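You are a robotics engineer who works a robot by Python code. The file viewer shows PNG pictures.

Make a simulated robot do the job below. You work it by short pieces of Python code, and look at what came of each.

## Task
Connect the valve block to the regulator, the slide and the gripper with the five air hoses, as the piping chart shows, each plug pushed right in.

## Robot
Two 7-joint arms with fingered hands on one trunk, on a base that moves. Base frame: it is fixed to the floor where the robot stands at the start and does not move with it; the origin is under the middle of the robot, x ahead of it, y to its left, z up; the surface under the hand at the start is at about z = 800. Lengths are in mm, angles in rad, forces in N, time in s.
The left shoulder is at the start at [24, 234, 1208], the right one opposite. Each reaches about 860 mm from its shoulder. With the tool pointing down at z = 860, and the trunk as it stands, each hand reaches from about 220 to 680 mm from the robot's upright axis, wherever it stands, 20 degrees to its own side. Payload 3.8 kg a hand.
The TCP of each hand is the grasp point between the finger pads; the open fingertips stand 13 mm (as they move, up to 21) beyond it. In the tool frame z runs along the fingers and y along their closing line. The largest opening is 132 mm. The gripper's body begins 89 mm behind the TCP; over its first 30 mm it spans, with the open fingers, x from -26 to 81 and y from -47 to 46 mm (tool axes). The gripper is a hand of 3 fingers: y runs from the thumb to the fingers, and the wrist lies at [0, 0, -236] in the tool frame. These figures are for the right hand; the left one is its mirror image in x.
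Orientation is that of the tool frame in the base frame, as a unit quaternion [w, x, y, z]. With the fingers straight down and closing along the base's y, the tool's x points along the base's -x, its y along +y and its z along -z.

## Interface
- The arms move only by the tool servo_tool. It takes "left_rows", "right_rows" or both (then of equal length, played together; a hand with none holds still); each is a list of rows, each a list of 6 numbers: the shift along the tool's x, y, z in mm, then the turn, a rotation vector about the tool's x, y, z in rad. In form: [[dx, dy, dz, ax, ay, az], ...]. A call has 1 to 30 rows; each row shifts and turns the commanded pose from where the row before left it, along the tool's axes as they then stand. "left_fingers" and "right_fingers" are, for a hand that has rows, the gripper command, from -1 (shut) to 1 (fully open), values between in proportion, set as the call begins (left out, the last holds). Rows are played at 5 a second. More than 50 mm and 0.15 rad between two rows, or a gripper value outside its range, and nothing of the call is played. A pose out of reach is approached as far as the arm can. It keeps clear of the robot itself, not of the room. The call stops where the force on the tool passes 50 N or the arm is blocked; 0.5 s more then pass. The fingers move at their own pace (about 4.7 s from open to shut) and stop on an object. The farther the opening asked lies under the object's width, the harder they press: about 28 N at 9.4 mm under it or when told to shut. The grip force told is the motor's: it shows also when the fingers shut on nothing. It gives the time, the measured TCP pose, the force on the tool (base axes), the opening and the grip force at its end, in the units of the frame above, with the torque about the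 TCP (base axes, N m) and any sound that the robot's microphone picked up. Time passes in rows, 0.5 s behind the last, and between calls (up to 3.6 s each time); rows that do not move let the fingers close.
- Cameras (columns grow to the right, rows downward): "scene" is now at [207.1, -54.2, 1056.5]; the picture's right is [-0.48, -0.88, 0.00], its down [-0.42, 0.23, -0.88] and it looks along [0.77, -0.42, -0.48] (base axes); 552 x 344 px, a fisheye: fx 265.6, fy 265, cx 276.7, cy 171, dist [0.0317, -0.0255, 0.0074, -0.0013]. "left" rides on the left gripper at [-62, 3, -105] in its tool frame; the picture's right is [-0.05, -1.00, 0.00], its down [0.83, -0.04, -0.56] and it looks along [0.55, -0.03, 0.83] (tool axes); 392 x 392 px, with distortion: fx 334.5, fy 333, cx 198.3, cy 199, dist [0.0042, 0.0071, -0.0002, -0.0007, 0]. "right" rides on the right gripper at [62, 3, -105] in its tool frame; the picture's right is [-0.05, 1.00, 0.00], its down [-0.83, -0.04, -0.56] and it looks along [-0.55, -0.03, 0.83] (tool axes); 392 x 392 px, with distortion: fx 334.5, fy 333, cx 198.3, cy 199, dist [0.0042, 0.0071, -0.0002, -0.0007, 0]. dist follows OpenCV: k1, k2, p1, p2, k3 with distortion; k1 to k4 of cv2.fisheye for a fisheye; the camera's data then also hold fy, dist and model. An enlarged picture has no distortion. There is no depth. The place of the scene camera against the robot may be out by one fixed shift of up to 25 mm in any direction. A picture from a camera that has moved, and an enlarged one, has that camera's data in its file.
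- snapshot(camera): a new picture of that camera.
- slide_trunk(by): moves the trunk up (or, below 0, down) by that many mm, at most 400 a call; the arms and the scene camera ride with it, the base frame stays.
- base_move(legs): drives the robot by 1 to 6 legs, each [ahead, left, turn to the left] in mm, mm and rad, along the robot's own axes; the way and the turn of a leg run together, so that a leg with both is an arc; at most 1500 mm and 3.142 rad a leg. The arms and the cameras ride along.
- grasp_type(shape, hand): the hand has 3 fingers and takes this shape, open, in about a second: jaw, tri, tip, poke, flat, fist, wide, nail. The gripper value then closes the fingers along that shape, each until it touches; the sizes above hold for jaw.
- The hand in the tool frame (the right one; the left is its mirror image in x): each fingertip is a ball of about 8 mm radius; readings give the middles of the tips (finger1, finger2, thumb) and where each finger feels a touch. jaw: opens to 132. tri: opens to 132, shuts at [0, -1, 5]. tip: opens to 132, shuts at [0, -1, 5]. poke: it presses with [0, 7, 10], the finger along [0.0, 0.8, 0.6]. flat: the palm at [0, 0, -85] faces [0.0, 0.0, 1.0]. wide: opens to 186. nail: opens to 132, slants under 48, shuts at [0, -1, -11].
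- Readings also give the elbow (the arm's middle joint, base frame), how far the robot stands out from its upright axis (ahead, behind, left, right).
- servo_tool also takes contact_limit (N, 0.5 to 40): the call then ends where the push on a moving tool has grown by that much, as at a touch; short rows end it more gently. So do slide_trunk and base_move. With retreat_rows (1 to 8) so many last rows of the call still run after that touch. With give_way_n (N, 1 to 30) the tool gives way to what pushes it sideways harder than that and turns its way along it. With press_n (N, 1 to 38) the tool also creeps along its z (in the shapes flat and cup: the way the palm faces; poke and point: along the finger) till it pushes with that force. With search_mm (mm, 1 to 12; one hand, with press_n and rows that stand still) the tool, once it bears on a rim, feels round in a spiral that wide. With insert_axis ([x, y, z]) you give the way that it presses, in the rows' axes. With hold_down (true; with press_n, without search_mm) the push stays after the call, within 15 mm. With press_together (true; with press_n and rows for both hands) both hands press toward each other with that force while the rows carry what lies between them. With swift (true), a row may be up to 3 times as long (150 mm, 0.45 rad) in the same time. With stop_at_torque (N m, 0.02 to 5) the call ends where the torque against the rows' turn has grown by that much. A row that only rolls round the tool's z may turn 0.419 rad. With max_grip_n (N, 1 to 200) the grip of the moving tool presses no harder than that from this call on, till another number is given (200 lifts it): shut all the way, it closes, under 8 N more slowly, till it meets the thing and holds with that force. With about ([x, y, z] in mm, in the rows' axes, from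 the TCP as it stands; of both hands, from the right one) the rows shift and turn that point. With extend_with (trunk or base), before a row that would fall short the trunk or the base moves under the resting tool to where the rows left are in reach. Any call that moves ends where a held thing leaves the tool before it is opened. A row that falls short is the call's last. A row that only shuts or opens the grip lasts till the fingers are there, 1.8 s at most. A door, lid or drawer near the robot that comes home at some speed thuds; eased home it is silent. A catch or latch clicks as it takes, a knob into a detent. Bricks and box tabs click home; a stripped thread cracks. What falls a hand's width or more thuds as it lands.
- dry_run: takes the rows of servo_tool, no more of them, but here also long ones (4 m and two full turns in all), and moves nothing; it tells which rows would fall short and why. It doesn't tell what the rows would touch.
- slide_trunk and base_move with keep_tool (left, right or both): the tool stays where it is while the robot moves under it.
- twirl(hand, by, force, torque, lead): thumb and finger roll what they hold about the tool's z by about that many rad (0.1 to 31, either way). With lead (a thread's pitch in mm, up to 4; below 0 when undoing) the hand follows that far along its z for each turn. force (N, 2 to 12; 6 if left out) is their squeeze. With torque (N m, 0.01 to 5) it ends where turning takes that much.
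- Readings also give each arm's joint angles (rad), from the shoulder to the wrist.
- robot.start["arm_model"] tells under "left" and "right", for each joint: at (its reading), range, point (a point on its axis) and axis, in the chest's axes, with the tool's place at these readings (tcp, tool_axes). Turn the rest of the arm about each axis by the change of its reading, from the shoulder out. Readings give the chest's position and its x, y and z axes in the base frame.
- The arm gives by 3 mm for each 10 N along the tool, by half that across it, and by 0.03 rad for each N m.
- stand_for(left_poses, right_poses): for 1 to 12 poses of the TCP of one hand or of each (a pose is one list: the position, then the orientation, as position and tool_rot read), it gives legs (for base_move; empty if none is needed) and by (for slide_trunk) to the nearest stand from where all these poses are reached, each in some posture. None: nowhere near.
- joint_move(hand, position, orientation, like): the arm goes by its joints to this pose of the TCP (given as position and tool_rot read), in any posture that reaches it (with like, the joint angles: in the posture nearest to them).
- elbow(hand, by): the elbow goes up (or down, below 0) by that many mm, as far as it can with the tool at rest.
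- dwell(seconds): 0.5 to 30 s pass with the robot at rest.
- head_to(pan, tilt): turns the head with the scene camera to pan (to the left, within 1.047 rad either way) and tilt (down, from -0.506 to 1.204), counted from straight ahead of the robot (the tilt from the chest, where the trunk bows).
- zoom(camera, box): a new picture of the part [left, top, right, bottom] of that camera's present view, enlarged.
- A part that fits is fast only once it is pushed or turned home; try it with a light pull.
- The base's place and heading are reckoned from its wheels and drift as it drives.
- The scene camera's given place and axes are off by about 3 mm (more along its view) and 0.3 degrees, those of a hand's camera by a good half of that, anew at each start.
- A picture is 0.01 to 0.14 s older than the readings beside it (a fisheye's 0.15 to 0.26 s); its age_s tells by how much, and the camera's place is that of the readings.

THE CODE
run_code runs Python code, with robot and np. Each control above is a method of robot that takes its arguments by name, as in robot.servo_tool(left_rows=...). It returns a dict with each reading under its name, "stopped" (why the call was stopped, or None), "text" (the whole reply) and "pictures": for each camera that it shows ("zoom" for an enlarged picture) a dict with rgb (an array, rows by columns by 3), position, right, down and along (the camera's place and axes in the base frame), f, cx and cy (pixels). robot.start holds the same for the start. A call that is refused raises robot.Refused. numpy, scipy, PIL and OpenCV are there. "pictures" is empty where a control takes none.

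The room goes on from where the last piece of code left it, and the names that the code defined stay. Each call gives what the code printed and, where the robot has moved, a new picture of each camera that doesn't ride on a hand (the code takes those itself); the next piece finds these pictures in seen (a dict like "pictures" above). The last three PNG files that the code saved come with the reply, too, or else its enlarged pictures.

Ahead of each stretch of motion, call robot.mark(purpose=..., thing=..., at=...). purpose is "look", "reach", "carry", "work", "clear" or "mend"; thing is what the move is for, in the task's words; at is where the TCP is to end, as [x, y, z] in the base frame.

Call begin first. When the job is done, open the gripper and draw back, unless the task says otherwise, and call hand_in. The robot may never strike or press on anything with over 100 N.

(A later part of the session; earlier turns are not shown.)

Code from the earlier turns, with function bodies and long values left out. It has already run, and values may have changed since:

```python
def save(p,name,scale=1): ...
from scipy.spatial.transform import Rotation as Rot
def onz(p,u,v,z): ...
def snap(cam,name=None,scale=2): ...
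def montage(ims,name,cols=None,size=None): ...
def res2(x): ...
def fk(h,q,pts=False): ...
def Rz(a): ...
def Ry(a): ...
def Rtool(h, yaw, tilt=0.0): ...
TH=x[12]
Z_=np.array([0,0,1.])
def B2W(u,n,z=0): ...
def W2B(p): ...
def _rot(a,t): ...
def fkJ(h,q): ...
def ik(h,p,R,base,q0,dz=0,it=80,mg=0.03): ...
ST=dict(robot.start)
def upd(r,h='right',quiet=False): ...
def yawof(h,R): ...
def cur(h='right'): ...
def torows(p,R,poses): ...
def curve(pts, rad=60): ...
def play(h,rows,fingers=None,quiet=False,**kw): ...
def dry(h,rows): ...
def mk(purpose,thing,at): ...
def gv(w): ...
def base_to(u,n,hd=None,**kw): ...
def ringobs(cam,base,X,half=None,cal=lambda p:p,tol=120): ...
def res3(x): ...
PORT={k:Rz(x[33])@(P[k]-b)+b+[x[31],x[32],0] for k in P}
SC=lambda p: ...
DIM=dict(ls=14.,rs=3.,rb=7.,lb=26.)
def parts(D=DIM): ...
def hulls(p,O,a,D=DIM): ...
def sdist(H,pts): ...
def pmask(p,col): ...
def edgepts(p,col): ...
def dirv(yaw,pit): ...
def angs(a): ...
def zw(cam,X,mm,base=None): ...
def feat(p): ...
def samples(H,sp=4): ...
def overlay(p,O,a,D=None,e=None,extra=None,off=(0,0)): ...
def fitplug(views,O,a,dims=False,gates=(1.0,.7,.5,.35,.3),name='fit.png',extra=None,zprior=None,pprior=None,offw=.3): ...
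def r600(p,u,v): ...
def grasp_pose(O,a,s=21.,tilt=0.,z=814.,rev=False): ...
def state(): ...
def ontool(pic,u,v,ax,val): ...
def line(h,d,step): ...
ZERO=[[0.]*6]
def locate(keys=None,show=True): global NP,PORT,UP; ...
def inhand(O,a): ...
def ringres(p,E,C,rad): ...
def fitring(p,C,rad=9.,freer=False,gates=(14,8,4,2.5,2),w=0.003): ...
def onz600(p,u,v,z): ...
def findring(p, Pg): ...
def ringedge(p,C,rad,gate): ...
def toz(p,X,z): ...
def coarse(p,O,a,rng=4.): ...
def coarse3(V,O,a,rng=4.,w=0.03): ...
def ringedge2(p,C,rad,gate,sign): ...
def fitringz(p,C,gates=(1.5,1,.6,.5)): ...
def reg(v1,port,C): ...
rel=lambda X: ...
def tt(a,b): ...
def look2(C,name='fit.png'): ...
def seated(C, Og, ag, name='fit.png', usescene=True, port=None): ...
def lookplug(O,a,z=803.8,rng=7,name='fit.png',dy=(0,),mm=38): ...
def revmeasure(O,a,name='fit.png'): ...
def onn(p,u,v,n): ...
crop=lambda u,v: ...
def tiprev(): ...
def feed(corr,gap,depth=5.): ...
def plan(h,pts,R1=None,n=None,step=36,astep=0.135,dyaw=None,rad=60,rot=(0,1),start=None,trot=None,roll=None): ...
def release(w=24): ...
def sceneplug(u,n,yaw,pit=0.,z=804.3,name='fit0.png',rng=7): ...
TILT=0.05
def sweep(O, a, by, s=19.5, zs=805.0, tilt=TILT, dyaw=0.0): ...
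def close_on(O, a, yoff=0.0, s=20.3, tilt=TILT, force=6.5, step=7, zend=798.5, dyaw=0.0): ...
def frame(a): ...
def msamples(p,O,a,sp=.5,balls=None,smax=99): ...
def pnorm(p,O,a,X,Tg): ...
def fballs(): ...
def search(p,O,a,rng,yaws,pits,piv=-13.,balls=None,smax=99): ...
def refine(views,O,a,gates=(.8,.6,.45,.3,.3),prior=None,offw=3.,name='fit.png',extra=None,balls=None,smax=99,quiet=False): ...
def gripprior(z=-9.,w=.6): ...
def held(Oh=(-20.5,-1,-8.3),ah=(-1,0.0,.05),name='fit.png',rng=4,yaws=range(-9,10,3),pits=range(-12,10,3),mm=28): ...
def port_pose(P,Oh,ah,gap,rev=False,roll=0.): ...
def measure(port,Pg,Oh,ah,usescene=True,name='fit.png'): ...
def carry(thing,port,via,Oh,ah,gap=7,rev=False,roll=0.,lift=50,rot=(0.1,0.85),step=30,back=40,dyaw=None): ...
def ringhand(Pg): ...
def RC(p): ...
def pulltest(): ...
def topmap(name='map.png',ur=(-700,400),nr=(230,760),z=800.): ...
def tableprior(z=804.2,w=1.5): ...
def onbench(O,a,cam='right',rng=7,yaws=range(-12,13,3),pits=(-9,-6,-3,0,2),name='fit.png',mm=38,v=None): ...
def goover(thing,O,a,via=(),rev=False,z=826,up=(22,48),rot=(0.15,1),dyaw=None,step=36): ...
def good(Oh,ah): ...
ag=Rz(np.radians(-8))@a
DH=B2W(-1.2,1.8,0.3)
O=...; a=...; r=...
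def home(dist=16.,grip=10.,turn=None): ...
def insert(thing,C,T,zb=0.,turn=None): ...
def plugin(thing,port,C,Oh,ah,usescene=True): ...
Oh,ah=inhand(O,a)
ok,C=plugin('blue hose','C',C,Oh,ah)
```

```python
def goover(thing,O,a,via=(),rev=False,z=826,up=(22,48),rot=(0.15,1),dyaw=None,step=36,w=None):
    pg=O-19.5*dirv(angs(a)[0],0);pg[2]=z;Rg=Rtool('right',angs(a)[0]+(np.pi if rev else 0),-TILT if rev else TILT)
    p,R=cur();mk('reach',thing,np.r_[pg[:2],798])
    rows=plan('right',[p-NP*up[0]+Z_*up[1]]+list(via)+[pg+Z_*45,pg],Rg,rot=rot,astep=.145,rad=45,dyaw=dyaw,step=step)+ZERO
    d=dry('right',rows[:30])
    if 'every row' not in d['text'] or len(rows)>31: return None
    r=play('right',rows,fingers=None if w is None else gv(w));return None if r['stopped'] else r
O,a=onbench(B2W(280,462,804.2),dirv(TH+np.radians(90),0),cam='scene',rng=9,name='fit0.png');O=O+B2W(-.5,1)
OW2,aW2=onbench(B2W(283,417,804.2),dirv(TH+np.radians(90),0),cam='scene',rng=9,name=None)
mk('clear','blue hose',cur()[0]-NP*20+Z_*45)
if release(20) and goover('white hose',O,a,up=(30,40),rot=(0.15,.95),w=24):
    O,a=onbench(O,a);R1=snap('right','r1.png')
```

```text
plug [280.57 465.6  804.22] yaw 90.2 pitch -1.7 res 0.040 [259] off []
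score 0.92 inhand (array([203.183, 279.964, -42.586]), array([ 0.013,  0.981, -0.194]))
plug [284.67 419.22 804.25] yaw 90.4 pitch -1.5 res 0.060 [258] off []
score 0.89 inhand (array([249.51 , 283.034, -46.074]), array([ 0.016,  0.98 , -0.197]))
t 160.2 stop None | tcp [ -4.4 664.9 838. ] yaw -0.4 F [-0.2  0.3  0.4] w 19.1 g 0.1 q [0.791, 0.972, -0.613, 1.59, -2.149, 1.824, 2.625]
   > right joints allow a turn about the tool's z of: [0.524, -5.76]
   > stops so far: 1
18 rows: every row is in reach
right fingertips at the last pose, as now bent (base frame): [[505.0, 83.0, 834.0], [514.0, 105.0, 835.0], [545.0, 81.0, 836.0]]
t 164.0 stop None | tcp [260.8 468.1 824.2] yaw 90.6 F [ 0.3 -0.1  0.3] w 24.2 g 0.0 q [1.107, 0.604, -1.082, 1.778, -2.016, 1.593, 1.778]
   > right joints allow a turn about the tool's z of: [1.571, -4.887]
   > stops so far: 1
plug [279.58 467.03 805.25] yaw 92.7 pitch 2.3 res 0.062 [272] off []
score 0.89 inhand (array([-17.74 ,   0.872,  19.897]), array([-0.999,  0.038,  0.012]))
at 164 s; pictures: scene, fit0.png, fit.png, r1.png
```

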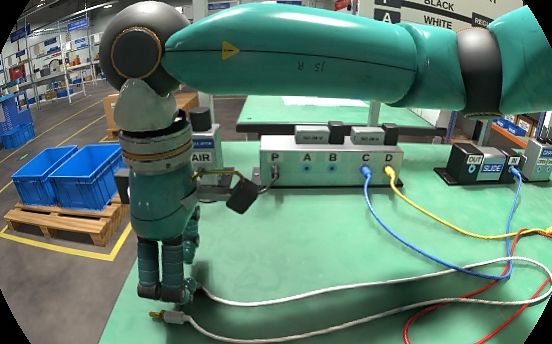

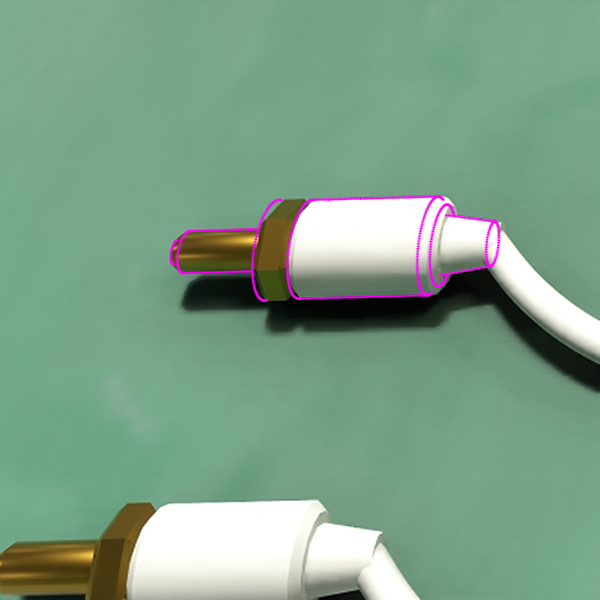

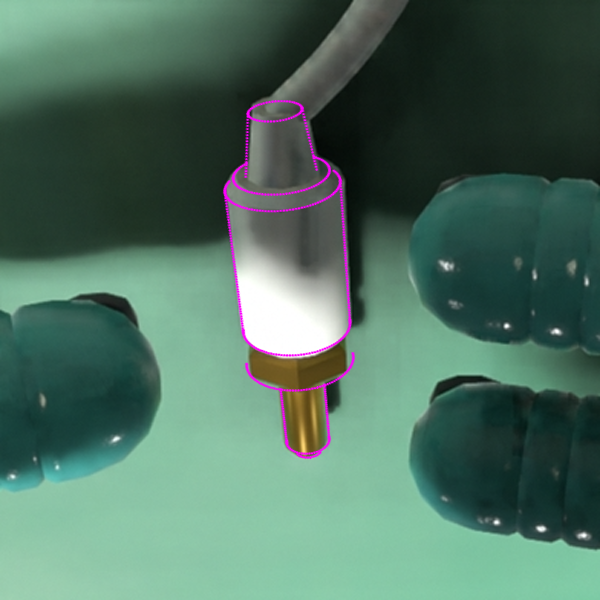

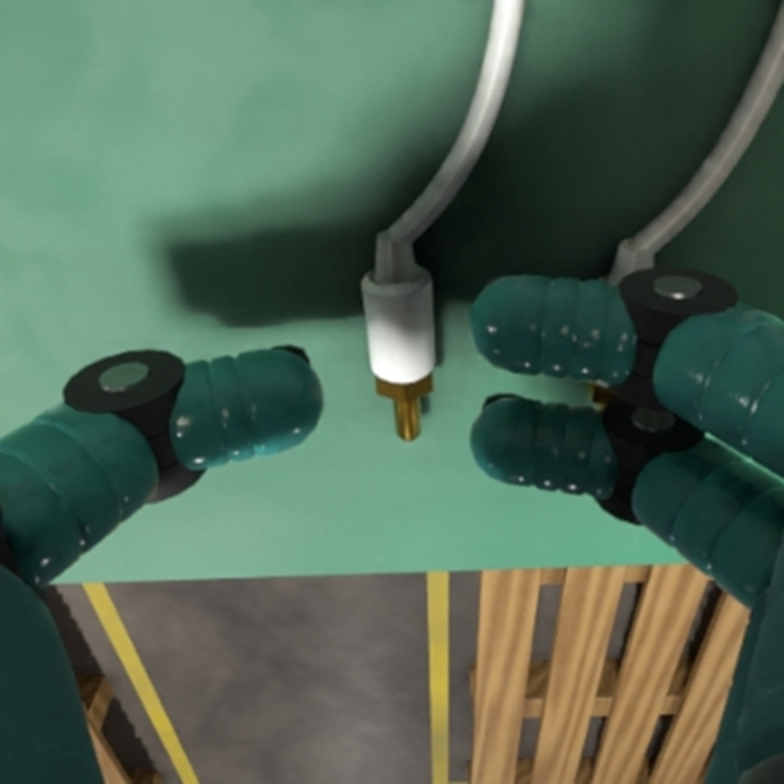

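```python
DH=B2W(-1.,1.8,1.3)
r,y=sweep(O,a,-10,s=19.)
O,a=onbench(O-y*8,a,yaws=range(-15,16,3),name='fit1.png')
Oh,ah=inhand(O,a)
if not r['stopped'] and abs(Oh[0]+19)<4 and 3<Oh[1]<11 and abs(ah[1])<.15:
    r=close_on(O,a,yoff=5.5,s=20.4,step=3)
    Oh,ah=held(name='fit0.png')
    if r and good(Oh,ah):
        r=carry('white hose','A',[],Oh,ah,lift=50,back=60,roll=np.radians(5),step=24,gap=7,rot=(0.15,0.85))
        if r: C,O,a,T=measure('A',PORT['A']+DH,Oh,ah)
```

```text
t 166.2 stop None | tcp [260.4 481.7 799.8] yaw 92.5 F [-0.2 -0.6 -0.3] w 24.3 g 0.1 q [1.089, 0.599, -1.103, 1.698, -2.033, 1.534, 1.677]
   > right joints allow a turn about the tool's z of: [1.745, -4.712]
   > stops so far: 1
plug [279.65 475.3  805.11] yaw 89.9 pitch 2.0 res 0.062 [280] off []
score 0.93 inhand (array([-19.753,   5.587,  -4.323]), array([-0.999, -0.046,  0.015]))
t 166.7 stop None | tcp [259.7 481.5 798.5] yaw 90.0 F [-0.2 -0.5  0.1] w 24.3 g 0.2 q [1.082, 0.599, -1.103, 1.714, -2.053, 1.541, 1.735]
   > right joints allow a turn about the tool's z of: [1.745, -4.887]
   > stops so far: 1
t 169.7 stop None | tcp [260.1 479.7 797.7] yaw 90.0 F [-0.9  1.2  3.2] w 7.4 g 6.7 q [1.08, 0.597, -1.105, 1.717, -2.056, 1.541, 1.738]
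   > left_mean force: [0.11, -0.05, 0.0]
   > right_mean force: [1.21, -0.15, 2.99]
   > right_touch: [[7.6, 4.9, -10.4], [-11.5, 5.5, -9.5], [0.2, -7.9, -10.2]]
   > right joints allow a turn about the tool's z of: [1.745, -4.887]
   > stops so far: 1
[[12.3, 9.4, -11.6], [-11.8, 10.0, -10.3], [-0.6, -14.6, -12.8]]
plug [277.49 482.02 806.87] yaw 88.9 pitch 0.5 res 0.041 [222] off []
score 0.92 inhand [-17.824  -2.382  -8.268] [-0.999 -0.019  0.041]
21 rows: every row is in reach
right fingertips at the last pose, as now bent (base frame): [[634.0, -107.0, 848.0], [657.0, -114.0, 849.0], [638.0, -134.0, 847.0]]
t 174.0 stop None | tcp [103.7 645.9 837.4] yaw 1.1 F [0.  0.  0.7] w 7.2 g 6.3 q [0.871, 0.942, -0.707, 1.616, -1.972, 1.559, 2.723]
   > left_mean force: [0.58, 0.51, 0.14]
   > right_mean force: [0.33, 0.16, -0.35]
   > right_touch: [[6.4, 4.3, -10.3], [-11.0, 4.4, -9.2], [1.0, -7.8, -9.0]]
   > right joints allow a turn about the tool's z of: [0.524, -5.76]
   > stops so far: 1
[[12.3, 9.4, -11.6], [-11.8, 10.0, -10.3], [-0.6, -14.6, -12.8]]
ring hand [101.03 686.18 845.48] [  9.39 106.     4.35 120.     0.02]
plug [101.   663.35 845.63] yaw -1.1 pitch -1.4 res 0.047 [211, 103] off [ 0.06 -0.01]
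score 0.90 hand only: tip-port [-0.31 -7.94 -0.21] inhand (array([-17.729,  -2.442,  -7.759]), array([-0.997, -0.043,  0.061]))
ring scene [103.15 684.77 845.05] [ 9.45 82.    4.42 53.    0.04]
plug [101.02 663.84 845.16] yaw -1.0 pitch -0.9 res 0.042 [220, 195, 105] off [ 0.02 -0.04  0.05 -0.03]
score 0.86 [0.11 0.11] stereo: tip-port [-0.27 -7.44 -0.56] inhand (array([-18.2  ,  -2.471,  -7.269]), array([-0.998, -0.041,  0.052]))
at 175 s; pictures: scene, fit1.png, fit0.png, fit.png
```

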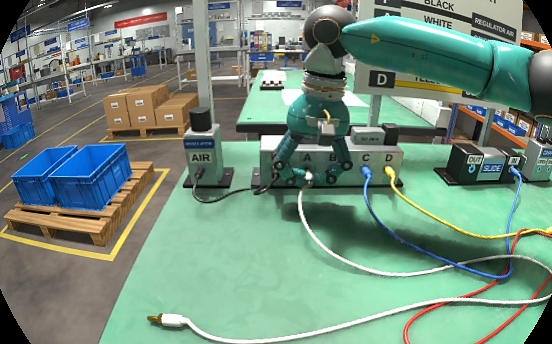

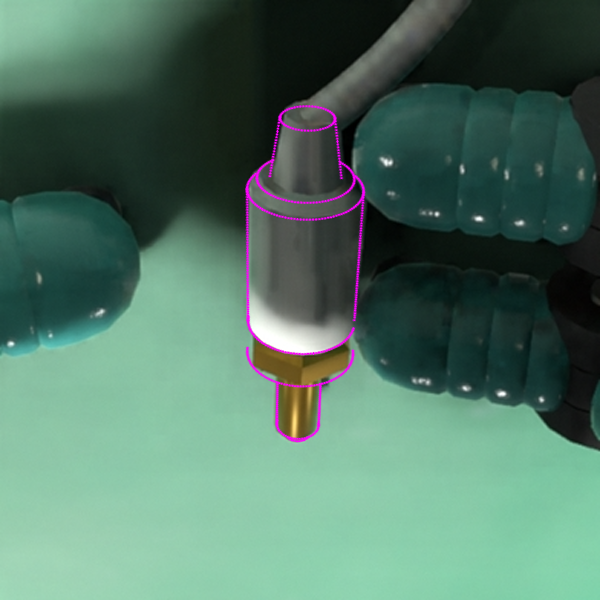

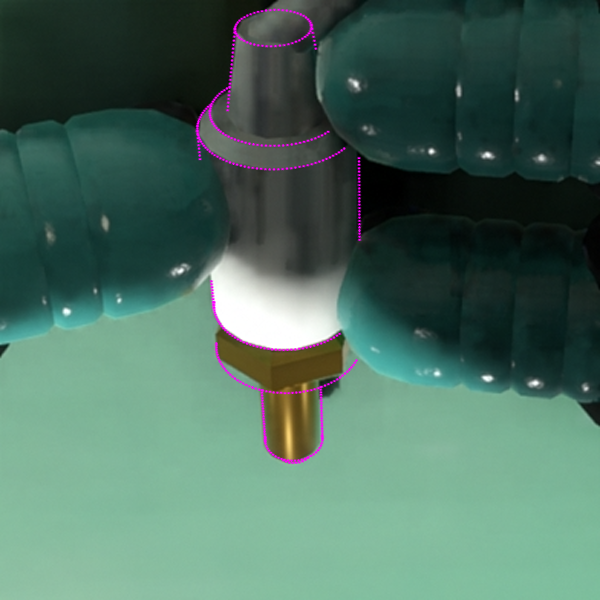

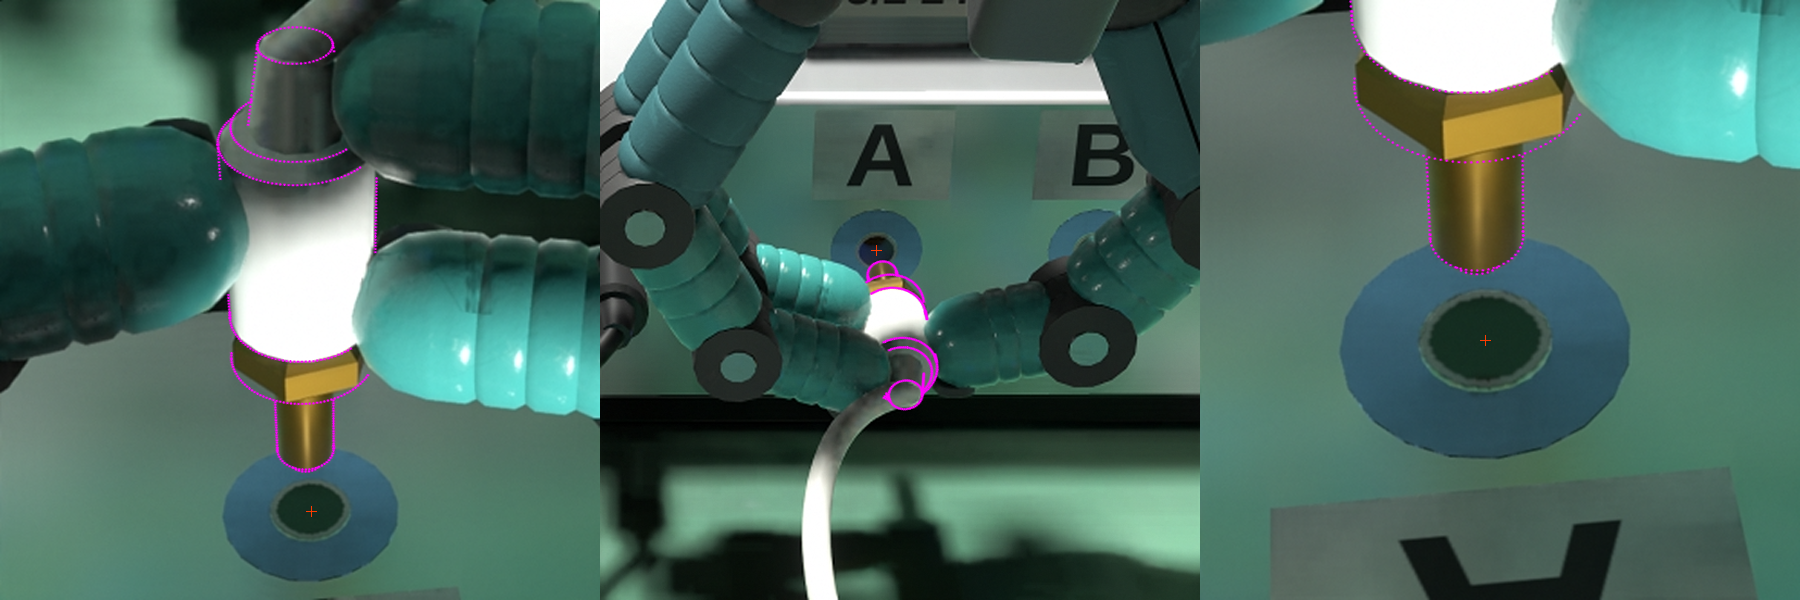

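```python
def plugin(thing,port,C,Oh,ah,usescene=True):
    C,O,a,T=measure(port,C,Oh,ah,usescene,name=None);Oh,ah=inhand(O,a);p,R=cur()
    ang=np.degrees(np.arccos(a@NP))
    want=np.array([-1,min(max(ah[1],-.14),0. if Oh[0]<-19.5 else -.09),max(ah[2],.06)]);want/=np.linalg.norm(want);turn=R@np.cross(want,ah);print('turn',np.degrees(turn).round(1))
    if np.hypot(T[0],T[2])>1.3 or ang>3:
        Rc=Rot.from_rotvec(np.cross(a,NP)*(ang>2)+turn*.4).as_matrix()@R;g=min(-T[1]-1,3.5);turn=turn*.6
        pp=C-NP*g+Z_*.3-Rc@(Oh+ah*DIM['ls']);mk('work',thing,pp+NP*(g+15))
        play('right',plan('right',[pp],Rc,step=3,astep=.04)+ZERO)
        C,O,a,T=measure(port,C,Oh,ah,usescene,name='fit0.png')
    if np.hypot(T[0],T[2])>2: return False,C
    if not insert(thing,C,T,0.3,turn): return False,C
    return pulltest(),C
Oh,ah=inhand(O,a)
ok,C=plugin('white hose','A',C,Oh,ah);print(ok)
ZY=zw('scene',B2W(-370,490,805),85);save(ZY,'z0.png',2)
topmap()
```

```text
ring hand [101.09 686.37 845.15] [  9.44 106.     4.38 120.     0.02]
plug [100.97 663.37 845.62] yaw -1.1 pitch -1.4 res 0.046 [213, 105] off [ 0.06 -0.01]
score 0.98 hand only: tip-port [-0.4  -8.11  0.11] inhand (array([-17.752,  -2.468,  -7.747]), array([-0.997, -0.044,  0.06 ]))
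ring scene [103.15 684.77 845.05] [ 9.45 82.    4.41 51.    0.04]
plug [101.04 664.17 844.79] yaw -1.0 pitch -0.8 res 0.044 [222, 188, 106] off [-0.   -0.02  0.02  0.  ]
score 0.86 [0.11 0.11] stereo: tip-port [-0.3  -7.3  -0.56] inhand (array([-18.52 ,  -2.489,  -6.888]), array([-0.998, -0.04 ,  0.05 ]))
turn [-0.2 -0.8  2.8]
t 181.3 stop None | tcp [104.9 657.8 836.5] yaw 1.1 F [-0.3 -1.6  0.2] w 7.2 g 6.8 q [0.887, 0.934, -0.709, 1.566, -1.972, 1.552, 2.69]
   > right_touch: [[6.5, 4.8, -9.6], [-10.2, 5.2, -9.0], [-0.1, -8.3, -9.2]]
   > right joints allow a turn about the tool's z of: [0.349, -5.76]
   > stops so far: 1
t 183.4 stop None | tcp [104.  670.5 837.3] yaw 3.6 F [ -2.5 -11.7   2.3] w 6.1 g 10.2 q [0.909, 0.925, -0.717, 1.508, -1.967, 1.539, 2.604]
   > right_touch: [[8.5, 5.4, -7.9], [-12.3, 4.5, -9.4], [-0.8, -7.7, -8.8]]
   > right joints allow a turn about the tool's z of: [0.873, -5.585]
   > heard: snap
   > stops so far: 1
advance 24.6 of 22.3
t 184.4 stop None | tcp [103.5 667.9 837.8] yaw 3.6 F [1.6 7.6 0.4] w 6.0 g 9.9 q [0.899, 0.934, -0.714, 1.536, -1.974, 1.538, 2.621]
   > left_mean force: [0.14, -0.14, -0.51]
   > right_mean force: [5.96, -0.66, 0.82]
   > right_touch: [[6.8, 6.6, -7.6], [-10.7, 5.0, -8.9], [-0.9, -6.6, -9.2]]
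   > right joints allow a turn about the tool's z of: [0.698, -5.585]
   > stops so far: 1
pull 5.8 N, gave 2.6 mm
True
at 184 s; pictures: scene, fit.png, z0.png, map.png
```

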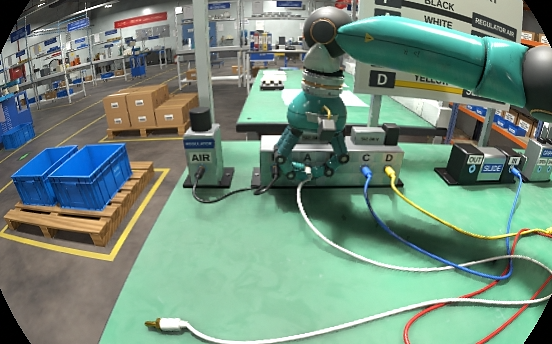

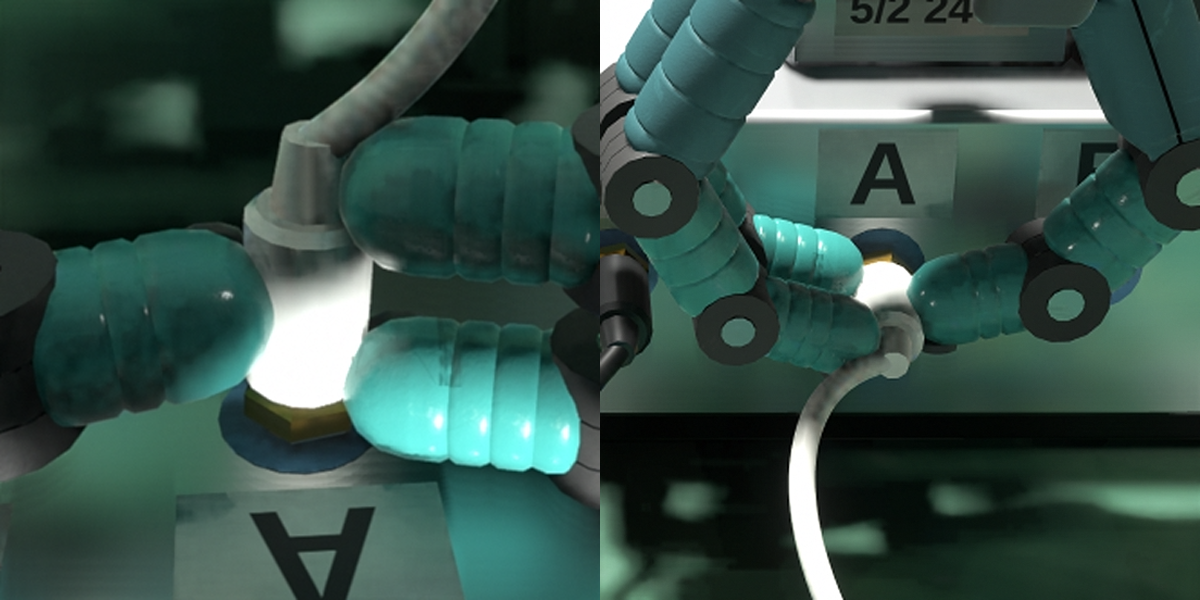

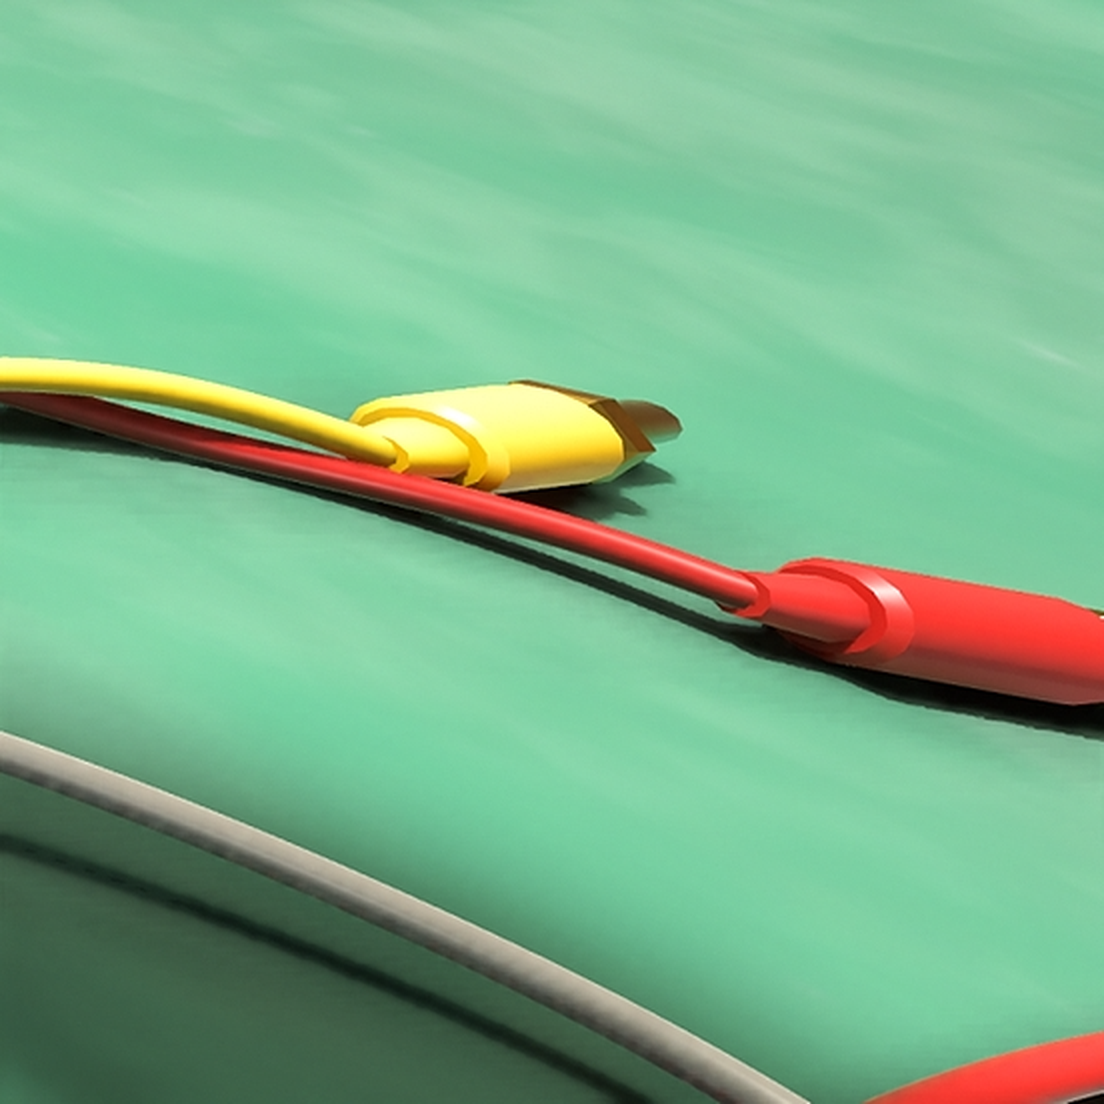

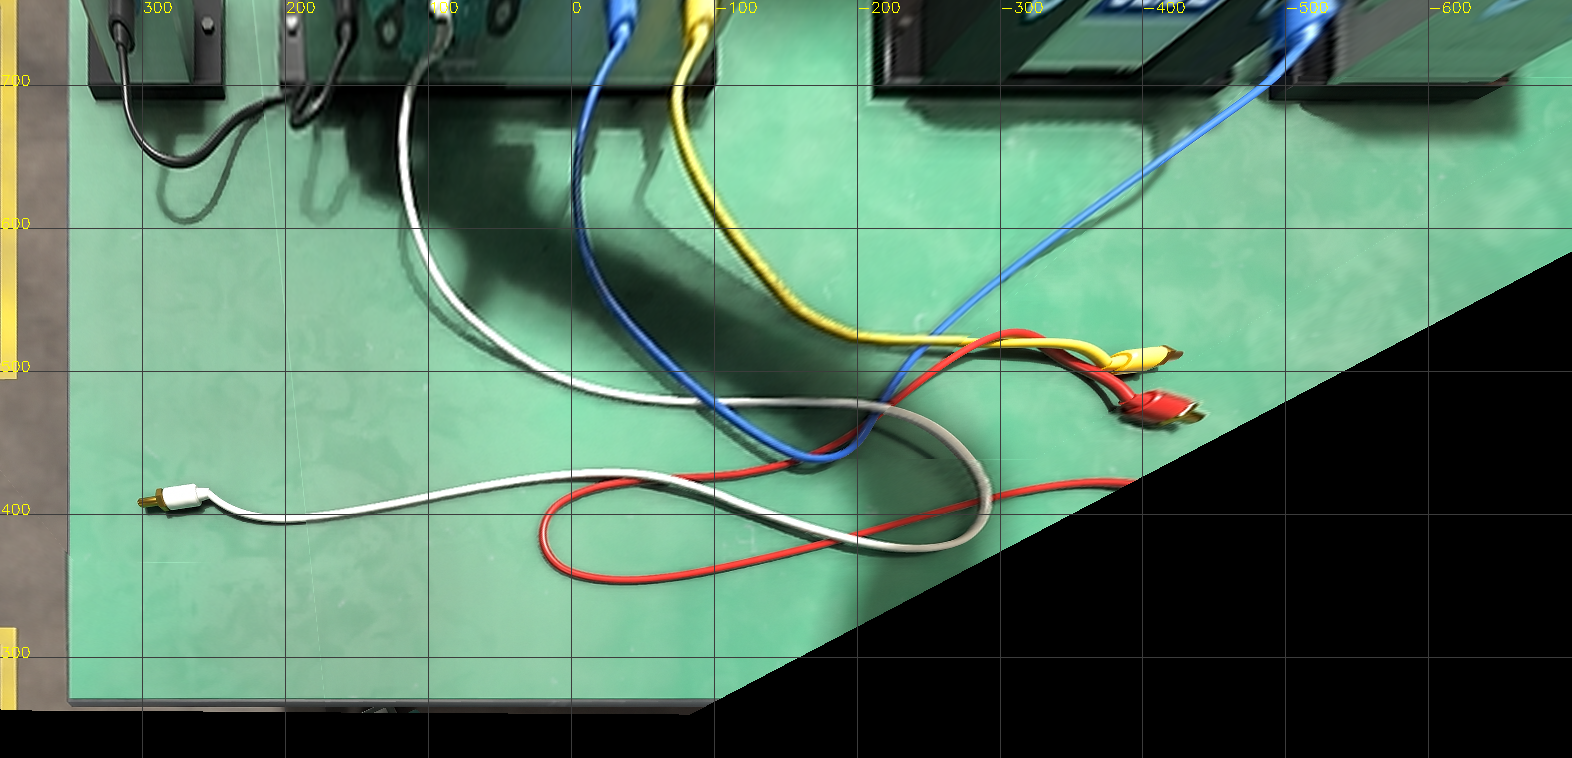

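```python
T=onz(ZY,668/2,420/2,804.5);E=onz(ZY,385/2,453/2,804.5);a=(T-E)/np.linalg.norm(T-E);print(W2B(T),W2B(E),np.linalg.norm(T-E))
O,a=onbench(T-15*a,a,v=ZY,name='fit0.png');O=O+B2W(-1,2)
mk('clear','white hose',cur()[0]-NP*20+Z_*45)
if release(24) and goover('yellow hose',O,a,up=(25,55),rot=(0.15,.92),step=45,z=830):
    O,a=onbench(O,a);R1=snap('right','r1.png')
```

```text
[-415.166  506.968  804.5  ] [-364.725  501.154  804.5  ] 50.774951767673386
plug [-397.84  505.33  804.46] yaw -84.1 pitch 0.5 res 0.069 [335] off []
score 1.00 inhand (array([ 195.378, -490.345,  -17.479]), array([-0.041, -0.995, -0.088]))
t 185.3 stop None | tcp [103.8 667.7 837.8] yaw 3.6 F [-0.3 -0.2 -0.1] w 21.2 g 0.0 q [0.901, 0.932, -0.714, 1.532, -1.969, 1.541, 2.618]
   > right joints allow a turn about the tool's z of: [0.873, -5.585]
   > stops so far: 1
17 rows: right hand would fall short: row 10, 12 (row 10: joint 6, 7 at its end (1 is at the shoulder); short by 42.0 mm and 0.157 rad; another posture of the arm reaches the last pose; with extend_with the robot looks for a place from which the rows are in reach)
right fingertips at the last pose, as now bent (base frame): [[370.0, -519.0, 838.0], [365.0, -543.0, 840.0], [328.0, -521.0, 840.0]]
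at 185 s; pictures: scene, fit0.png
```

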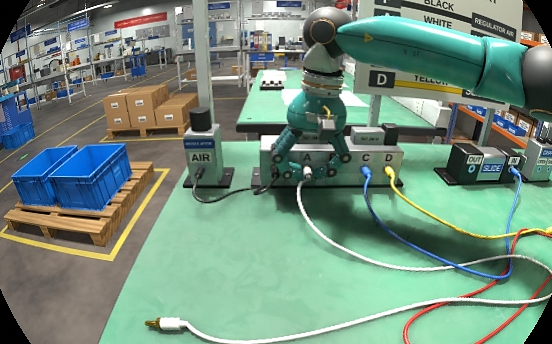

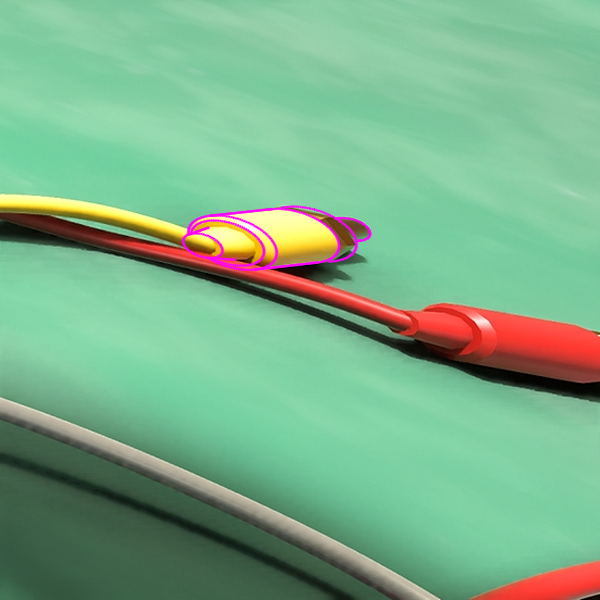

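```python
for rot in ((0.4,.97),(0.5,1)):
    r=goover('yellow hose',O,a,up=(25,55),rot=rot,step=45,z=830)
    if r or ST['clock']>186: break
if r: O,a=onbench(O,a);R1=snap('right','r1.png')
```

```text
22 rows: every row is in reach
right fingertips at the last pose, as now bent (base frame): [[371.0, -519.0, 839.0], [365.0, -542.0, 840.0], [328.0, -521.0, 840.0]]
t 190.1 stop None | tcp [-379.9  504.1  827.6] yaw -84.0 F [-0.5  0.2  0.2] w 23.2 g 0.0 q [-0.265, 2.173, -0.887, 1.822, -0.641, 0.358, 2.859]
   > right joints allow a turn about the tool's z of: [1.396, -6.109]
   > stops so far: 1
plug [-393.66  503.23  805.2 ] yaw -82.7 pitch 2.3 res 0.050 [323] off []
score 0.93 inhand (array([-12.561,  -2.409,  22.986]), array([-1.   ,  0.024,  0.006]))
at 190 s; pictures: scene, fit.png, r1.png
```

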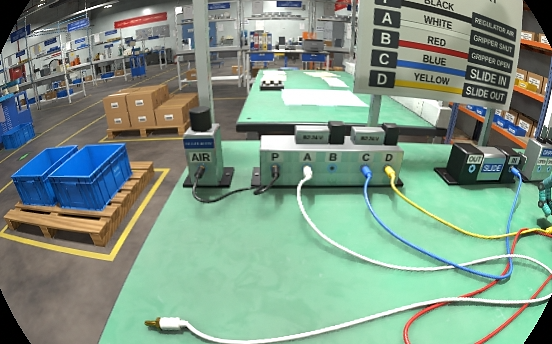

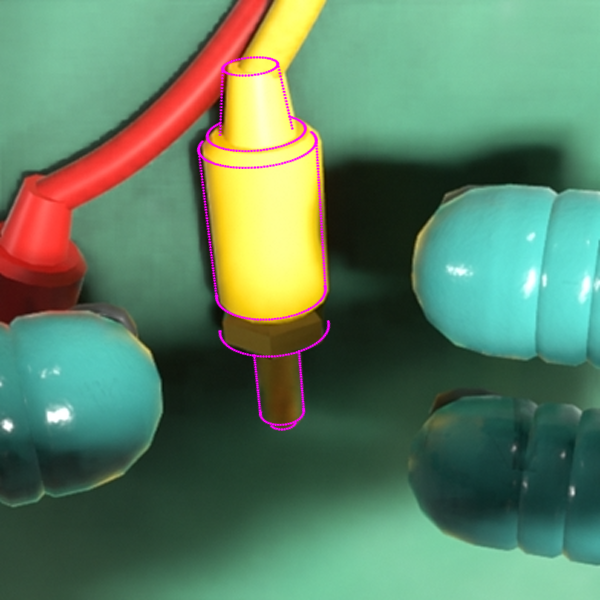

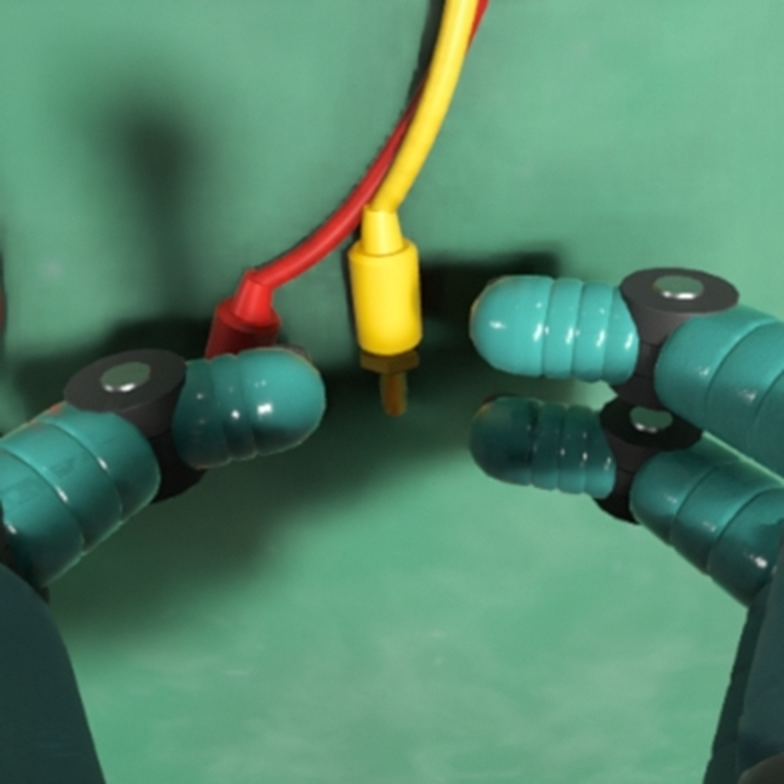

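```python
r,y=sweep(O,a,21,s=20.5,zs=805.8)
O,a=onbench(O+y*19,a,yaws=range(-24,25,3),rng=9);R1=snap('right','r1.png')
```

```text
t 192.8 stop None | tcp [-369.1  526.2  802. ] yaw -82.7 F [0.4 0.1 2.4] w 22.8 g 0.1 q [-0.841, 2.187, -0.351, 1.7, -0.517, 0.344, 2.817]
   > right joints allow a turn about the tool's z of: [1.222, -6.109]
   > stops so far: 1
plug [-389.61  524.05  805.28] yaw -74.3 pitch 2.5 res 0.057 [340] off []
score 0.99 inhand (array([-20.199,  -4.765,  -2.192]), array([-0.989,  0.145,  0.009]))
at 193 s; pictures: scene, fit.png, r1.png
```

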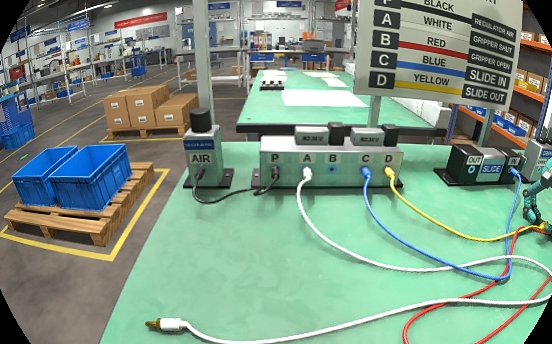

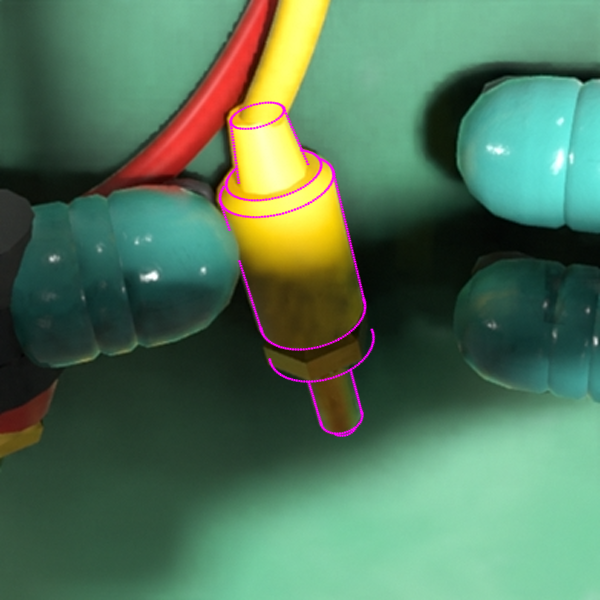

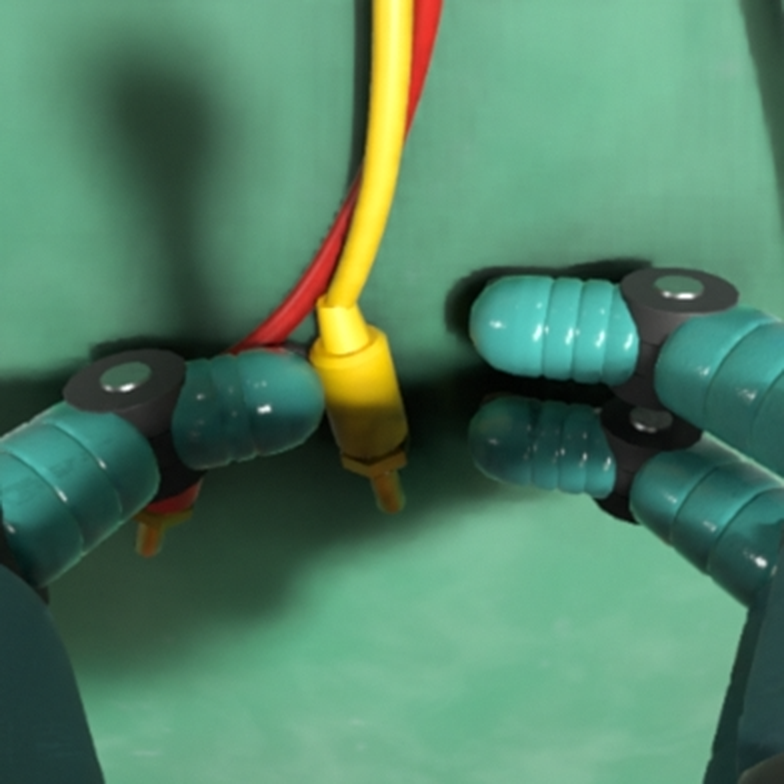

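```python
p,R=cur()
for nm,(u,v,z) in dict(hex=(165,517,804.5),tip=(148,548,804.5),h1=(245,346,804),h2=(300,295,803),h3=(345,215,802)).items():
    X=onz(RC(R1),u/2,v/2,z);print(nm,(R.T@(X-p)).round(1),W2B(X).round(1))
v=zw('right',p+R@[-5,-30,-3],40);vs=zw('scene',p+R@[0,-15,-3],60);montage([v,vs],'fit.png',size=700)
print(ST['right_moment'],ST['right_elbow'])
```

```text
hex [-36.4 -51.8  -0.3] [-411.8  479.4  804.5]
tip [-46.1 -58.2   0.2] [-422.2  474.3  804.5]
h1 [  5.4 -26.7  -2.2] [-367.   499.1  804. ]
h2 [ 14.5 -15.8  -1.7] [-356.6  508.7  803. ]
h3 [27.8 -6.9 -1.4] [-342.4  515.9  802. ]
[-0.02, 0.04, -0.02] [283.8, -422.1, 1308.2]
at 193 s; pictures: fit.png
```

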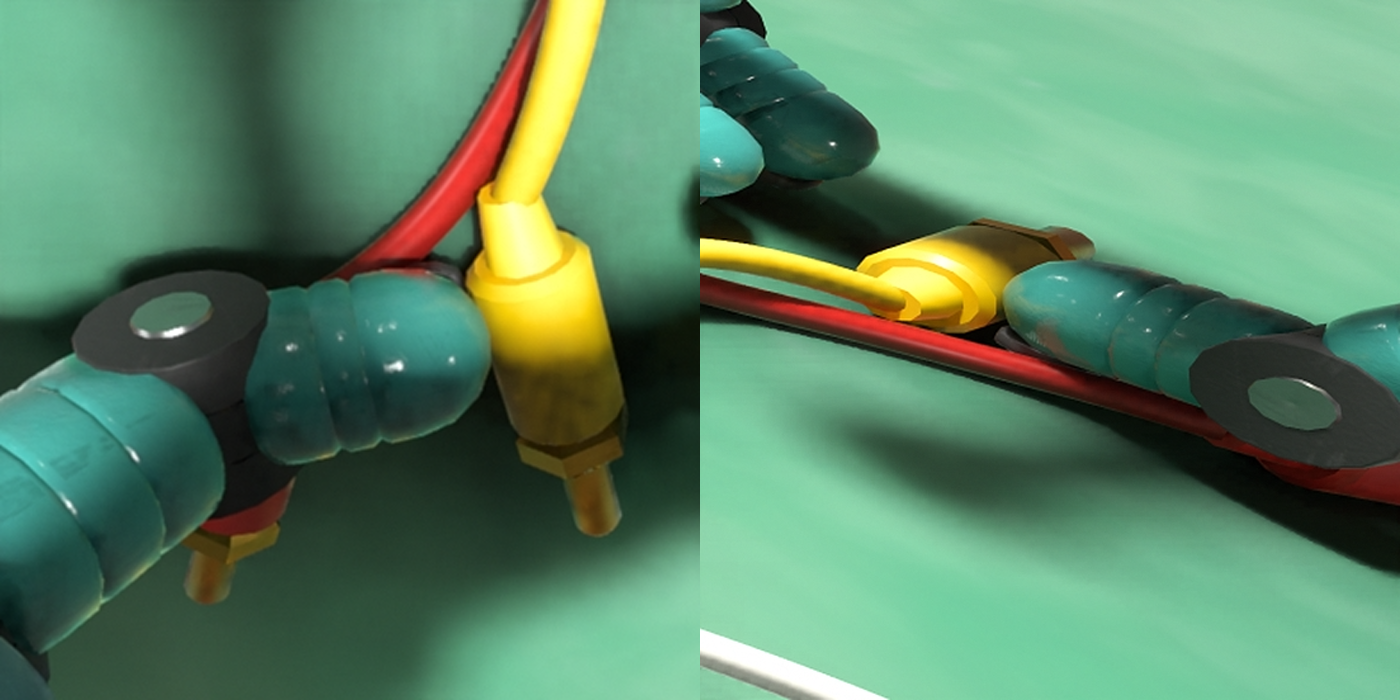

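```python
Rg=Rtool('right',angs(a)[0]-0.03,TILT);pg=O-20.2*dirv(angs(a)[0],0)+Rg[:,1]*7.5;pg[2]=799.5
r=play('right',plan('right',[pg],Rg,step=3,astep=.06))
r=play('right',ZERO*8,fingers=-1,max_grip_n=6.5,press_n=4.);print(r['right_fingertips'])
Oh,ah=held(name='fit0.png',yaws=range(-12,13,3));R1=snap('right','r1.png')
pp,Rp=port_pose(PORT['OUT']+DH,Oh,ah,7);p,R=cur()
d=dry('right',plan('right',[p+[0,0,60],pp-NP*45+Z_*8,pp],Rp,rot=(.15,.85),step=18))
```

```text
t 193.6 stop None | tcp [-366.7  526.1  801.1] yaw -75.9 F [1.3 0.8 5.6] w 22.9 g 0.0 q [-0.831, 2.175, -0.349, 1.712, -0.567, 0.333, 2.738]
   > right_touch: [-, -, [-6.7, -42.1, -12.3]]
   > right joints allow a turn about the tool's z of: [1.396, -6.109]
   > stops so far: 1
t 196.5 stop None | tcp [-367.6  525.3  801.2] yaw -75.7 F [-0.1 -2.   4.9] w 5.5 g 6.9 q [-0.827, 2.171, -0.354, 1.712, -0.567, 0.332, 2.735]
   > left_mean force: [0.02, -0.18, -0.18]
   > right_mean force: [-1.64, 0.23, 4.45]
   > right_touch: [[5.0, 4.2, -8.6], [-13.2, 3.6, -8.7], [0.9, -9.6, -8.5]]
   > right joints allow a turn about the tool's z of: [1.396, -6.109]
   > stops so far: 1
[[12.3, 6.1, -9.9], [-11.9, 10.5, -11.4], [-0.3, -14.8, -12.2]]
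plug [-385.58  527.79  809.98] yaw -73.6 pitch -0.5 res 0.050 [200] off []
score 0.91 inhand [-18.422  -2.005  -7.839] [-0.998  0.036  0.059]
16 rows: every row is in reach
right fingertips at the last pose, as now bent (base frame): [[517.0, -448.0, 847.0], [540.0, -454.0, 848.0], [520.0, -473.0, 848.0]]
at 197 s; pictures: scene, fit0.png, r1.png
```

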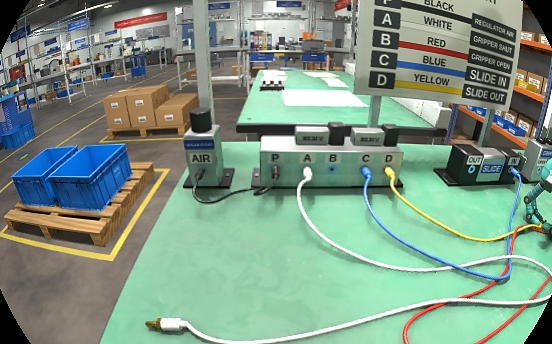

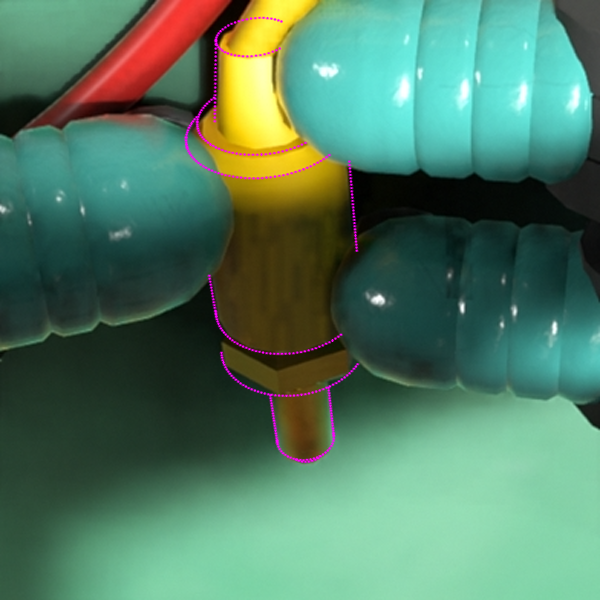

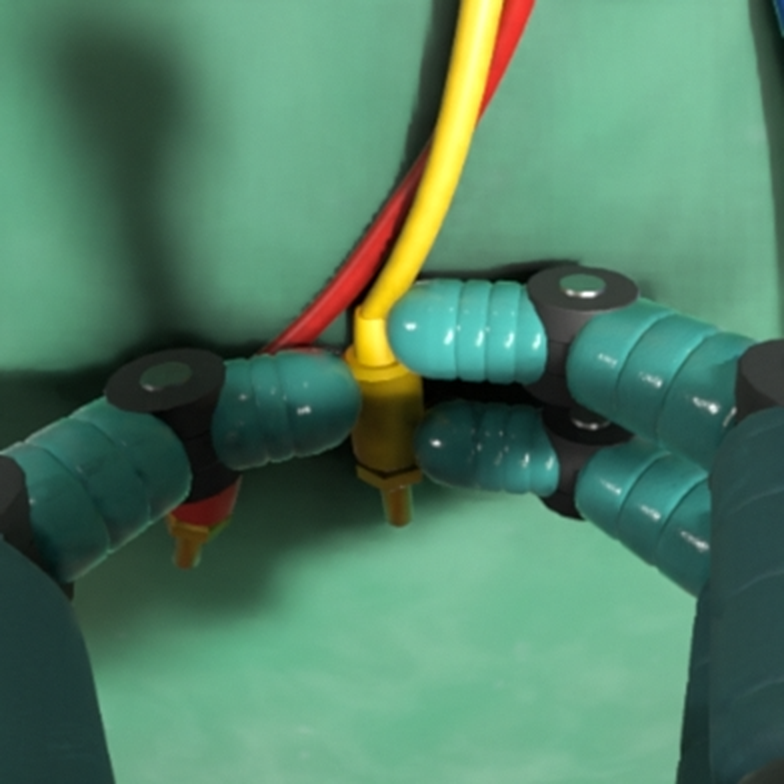

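```python
p,R=cur();B=fballs();v=zw('right',p+R@[-12,-2,-6],28)
for z in (-3,-5,-7):
    O=p+R@Oh;d=O-v['position'];O=O+d*(z-Oh[2])/(R.T@d)[2]
    s,O,a=search(v,O,R@ah,2,range(-3,4,3),range(-9,10,2),balls=B);O,a=refine([v],O,a,balls=B,name='fit%d.png'%-z);print(round(s,2),inhand(O,a))
```

```text
plug [-391.68  529.27  804.56] yaw -73.8 pitch -2.0 res 0.051 [185] off []
0.96 (array([-24.412,  -2.054,  -2.11 ]), array([-0.996,  0.034,  0.085]))
plug [-387.19  528.12  808.33] yaw -73.6 pitch 0.6 res 0.034 [226] off []
0.99 (array([-19.974,  -2.081,  -6.111]), array([-0.998,  0.038,  0.04 ]))
plug [-387.18  528.11  808.33] yaw -73.6 pitch 0.6 res 0.033 [225] off []
0.94 (array([-19.966,  -2.083,  -6.113]), array([-0.998,  0.038,  0.04 ]))
at 197 s; pictures: fit3.png, fit5.png, fit7.png
```

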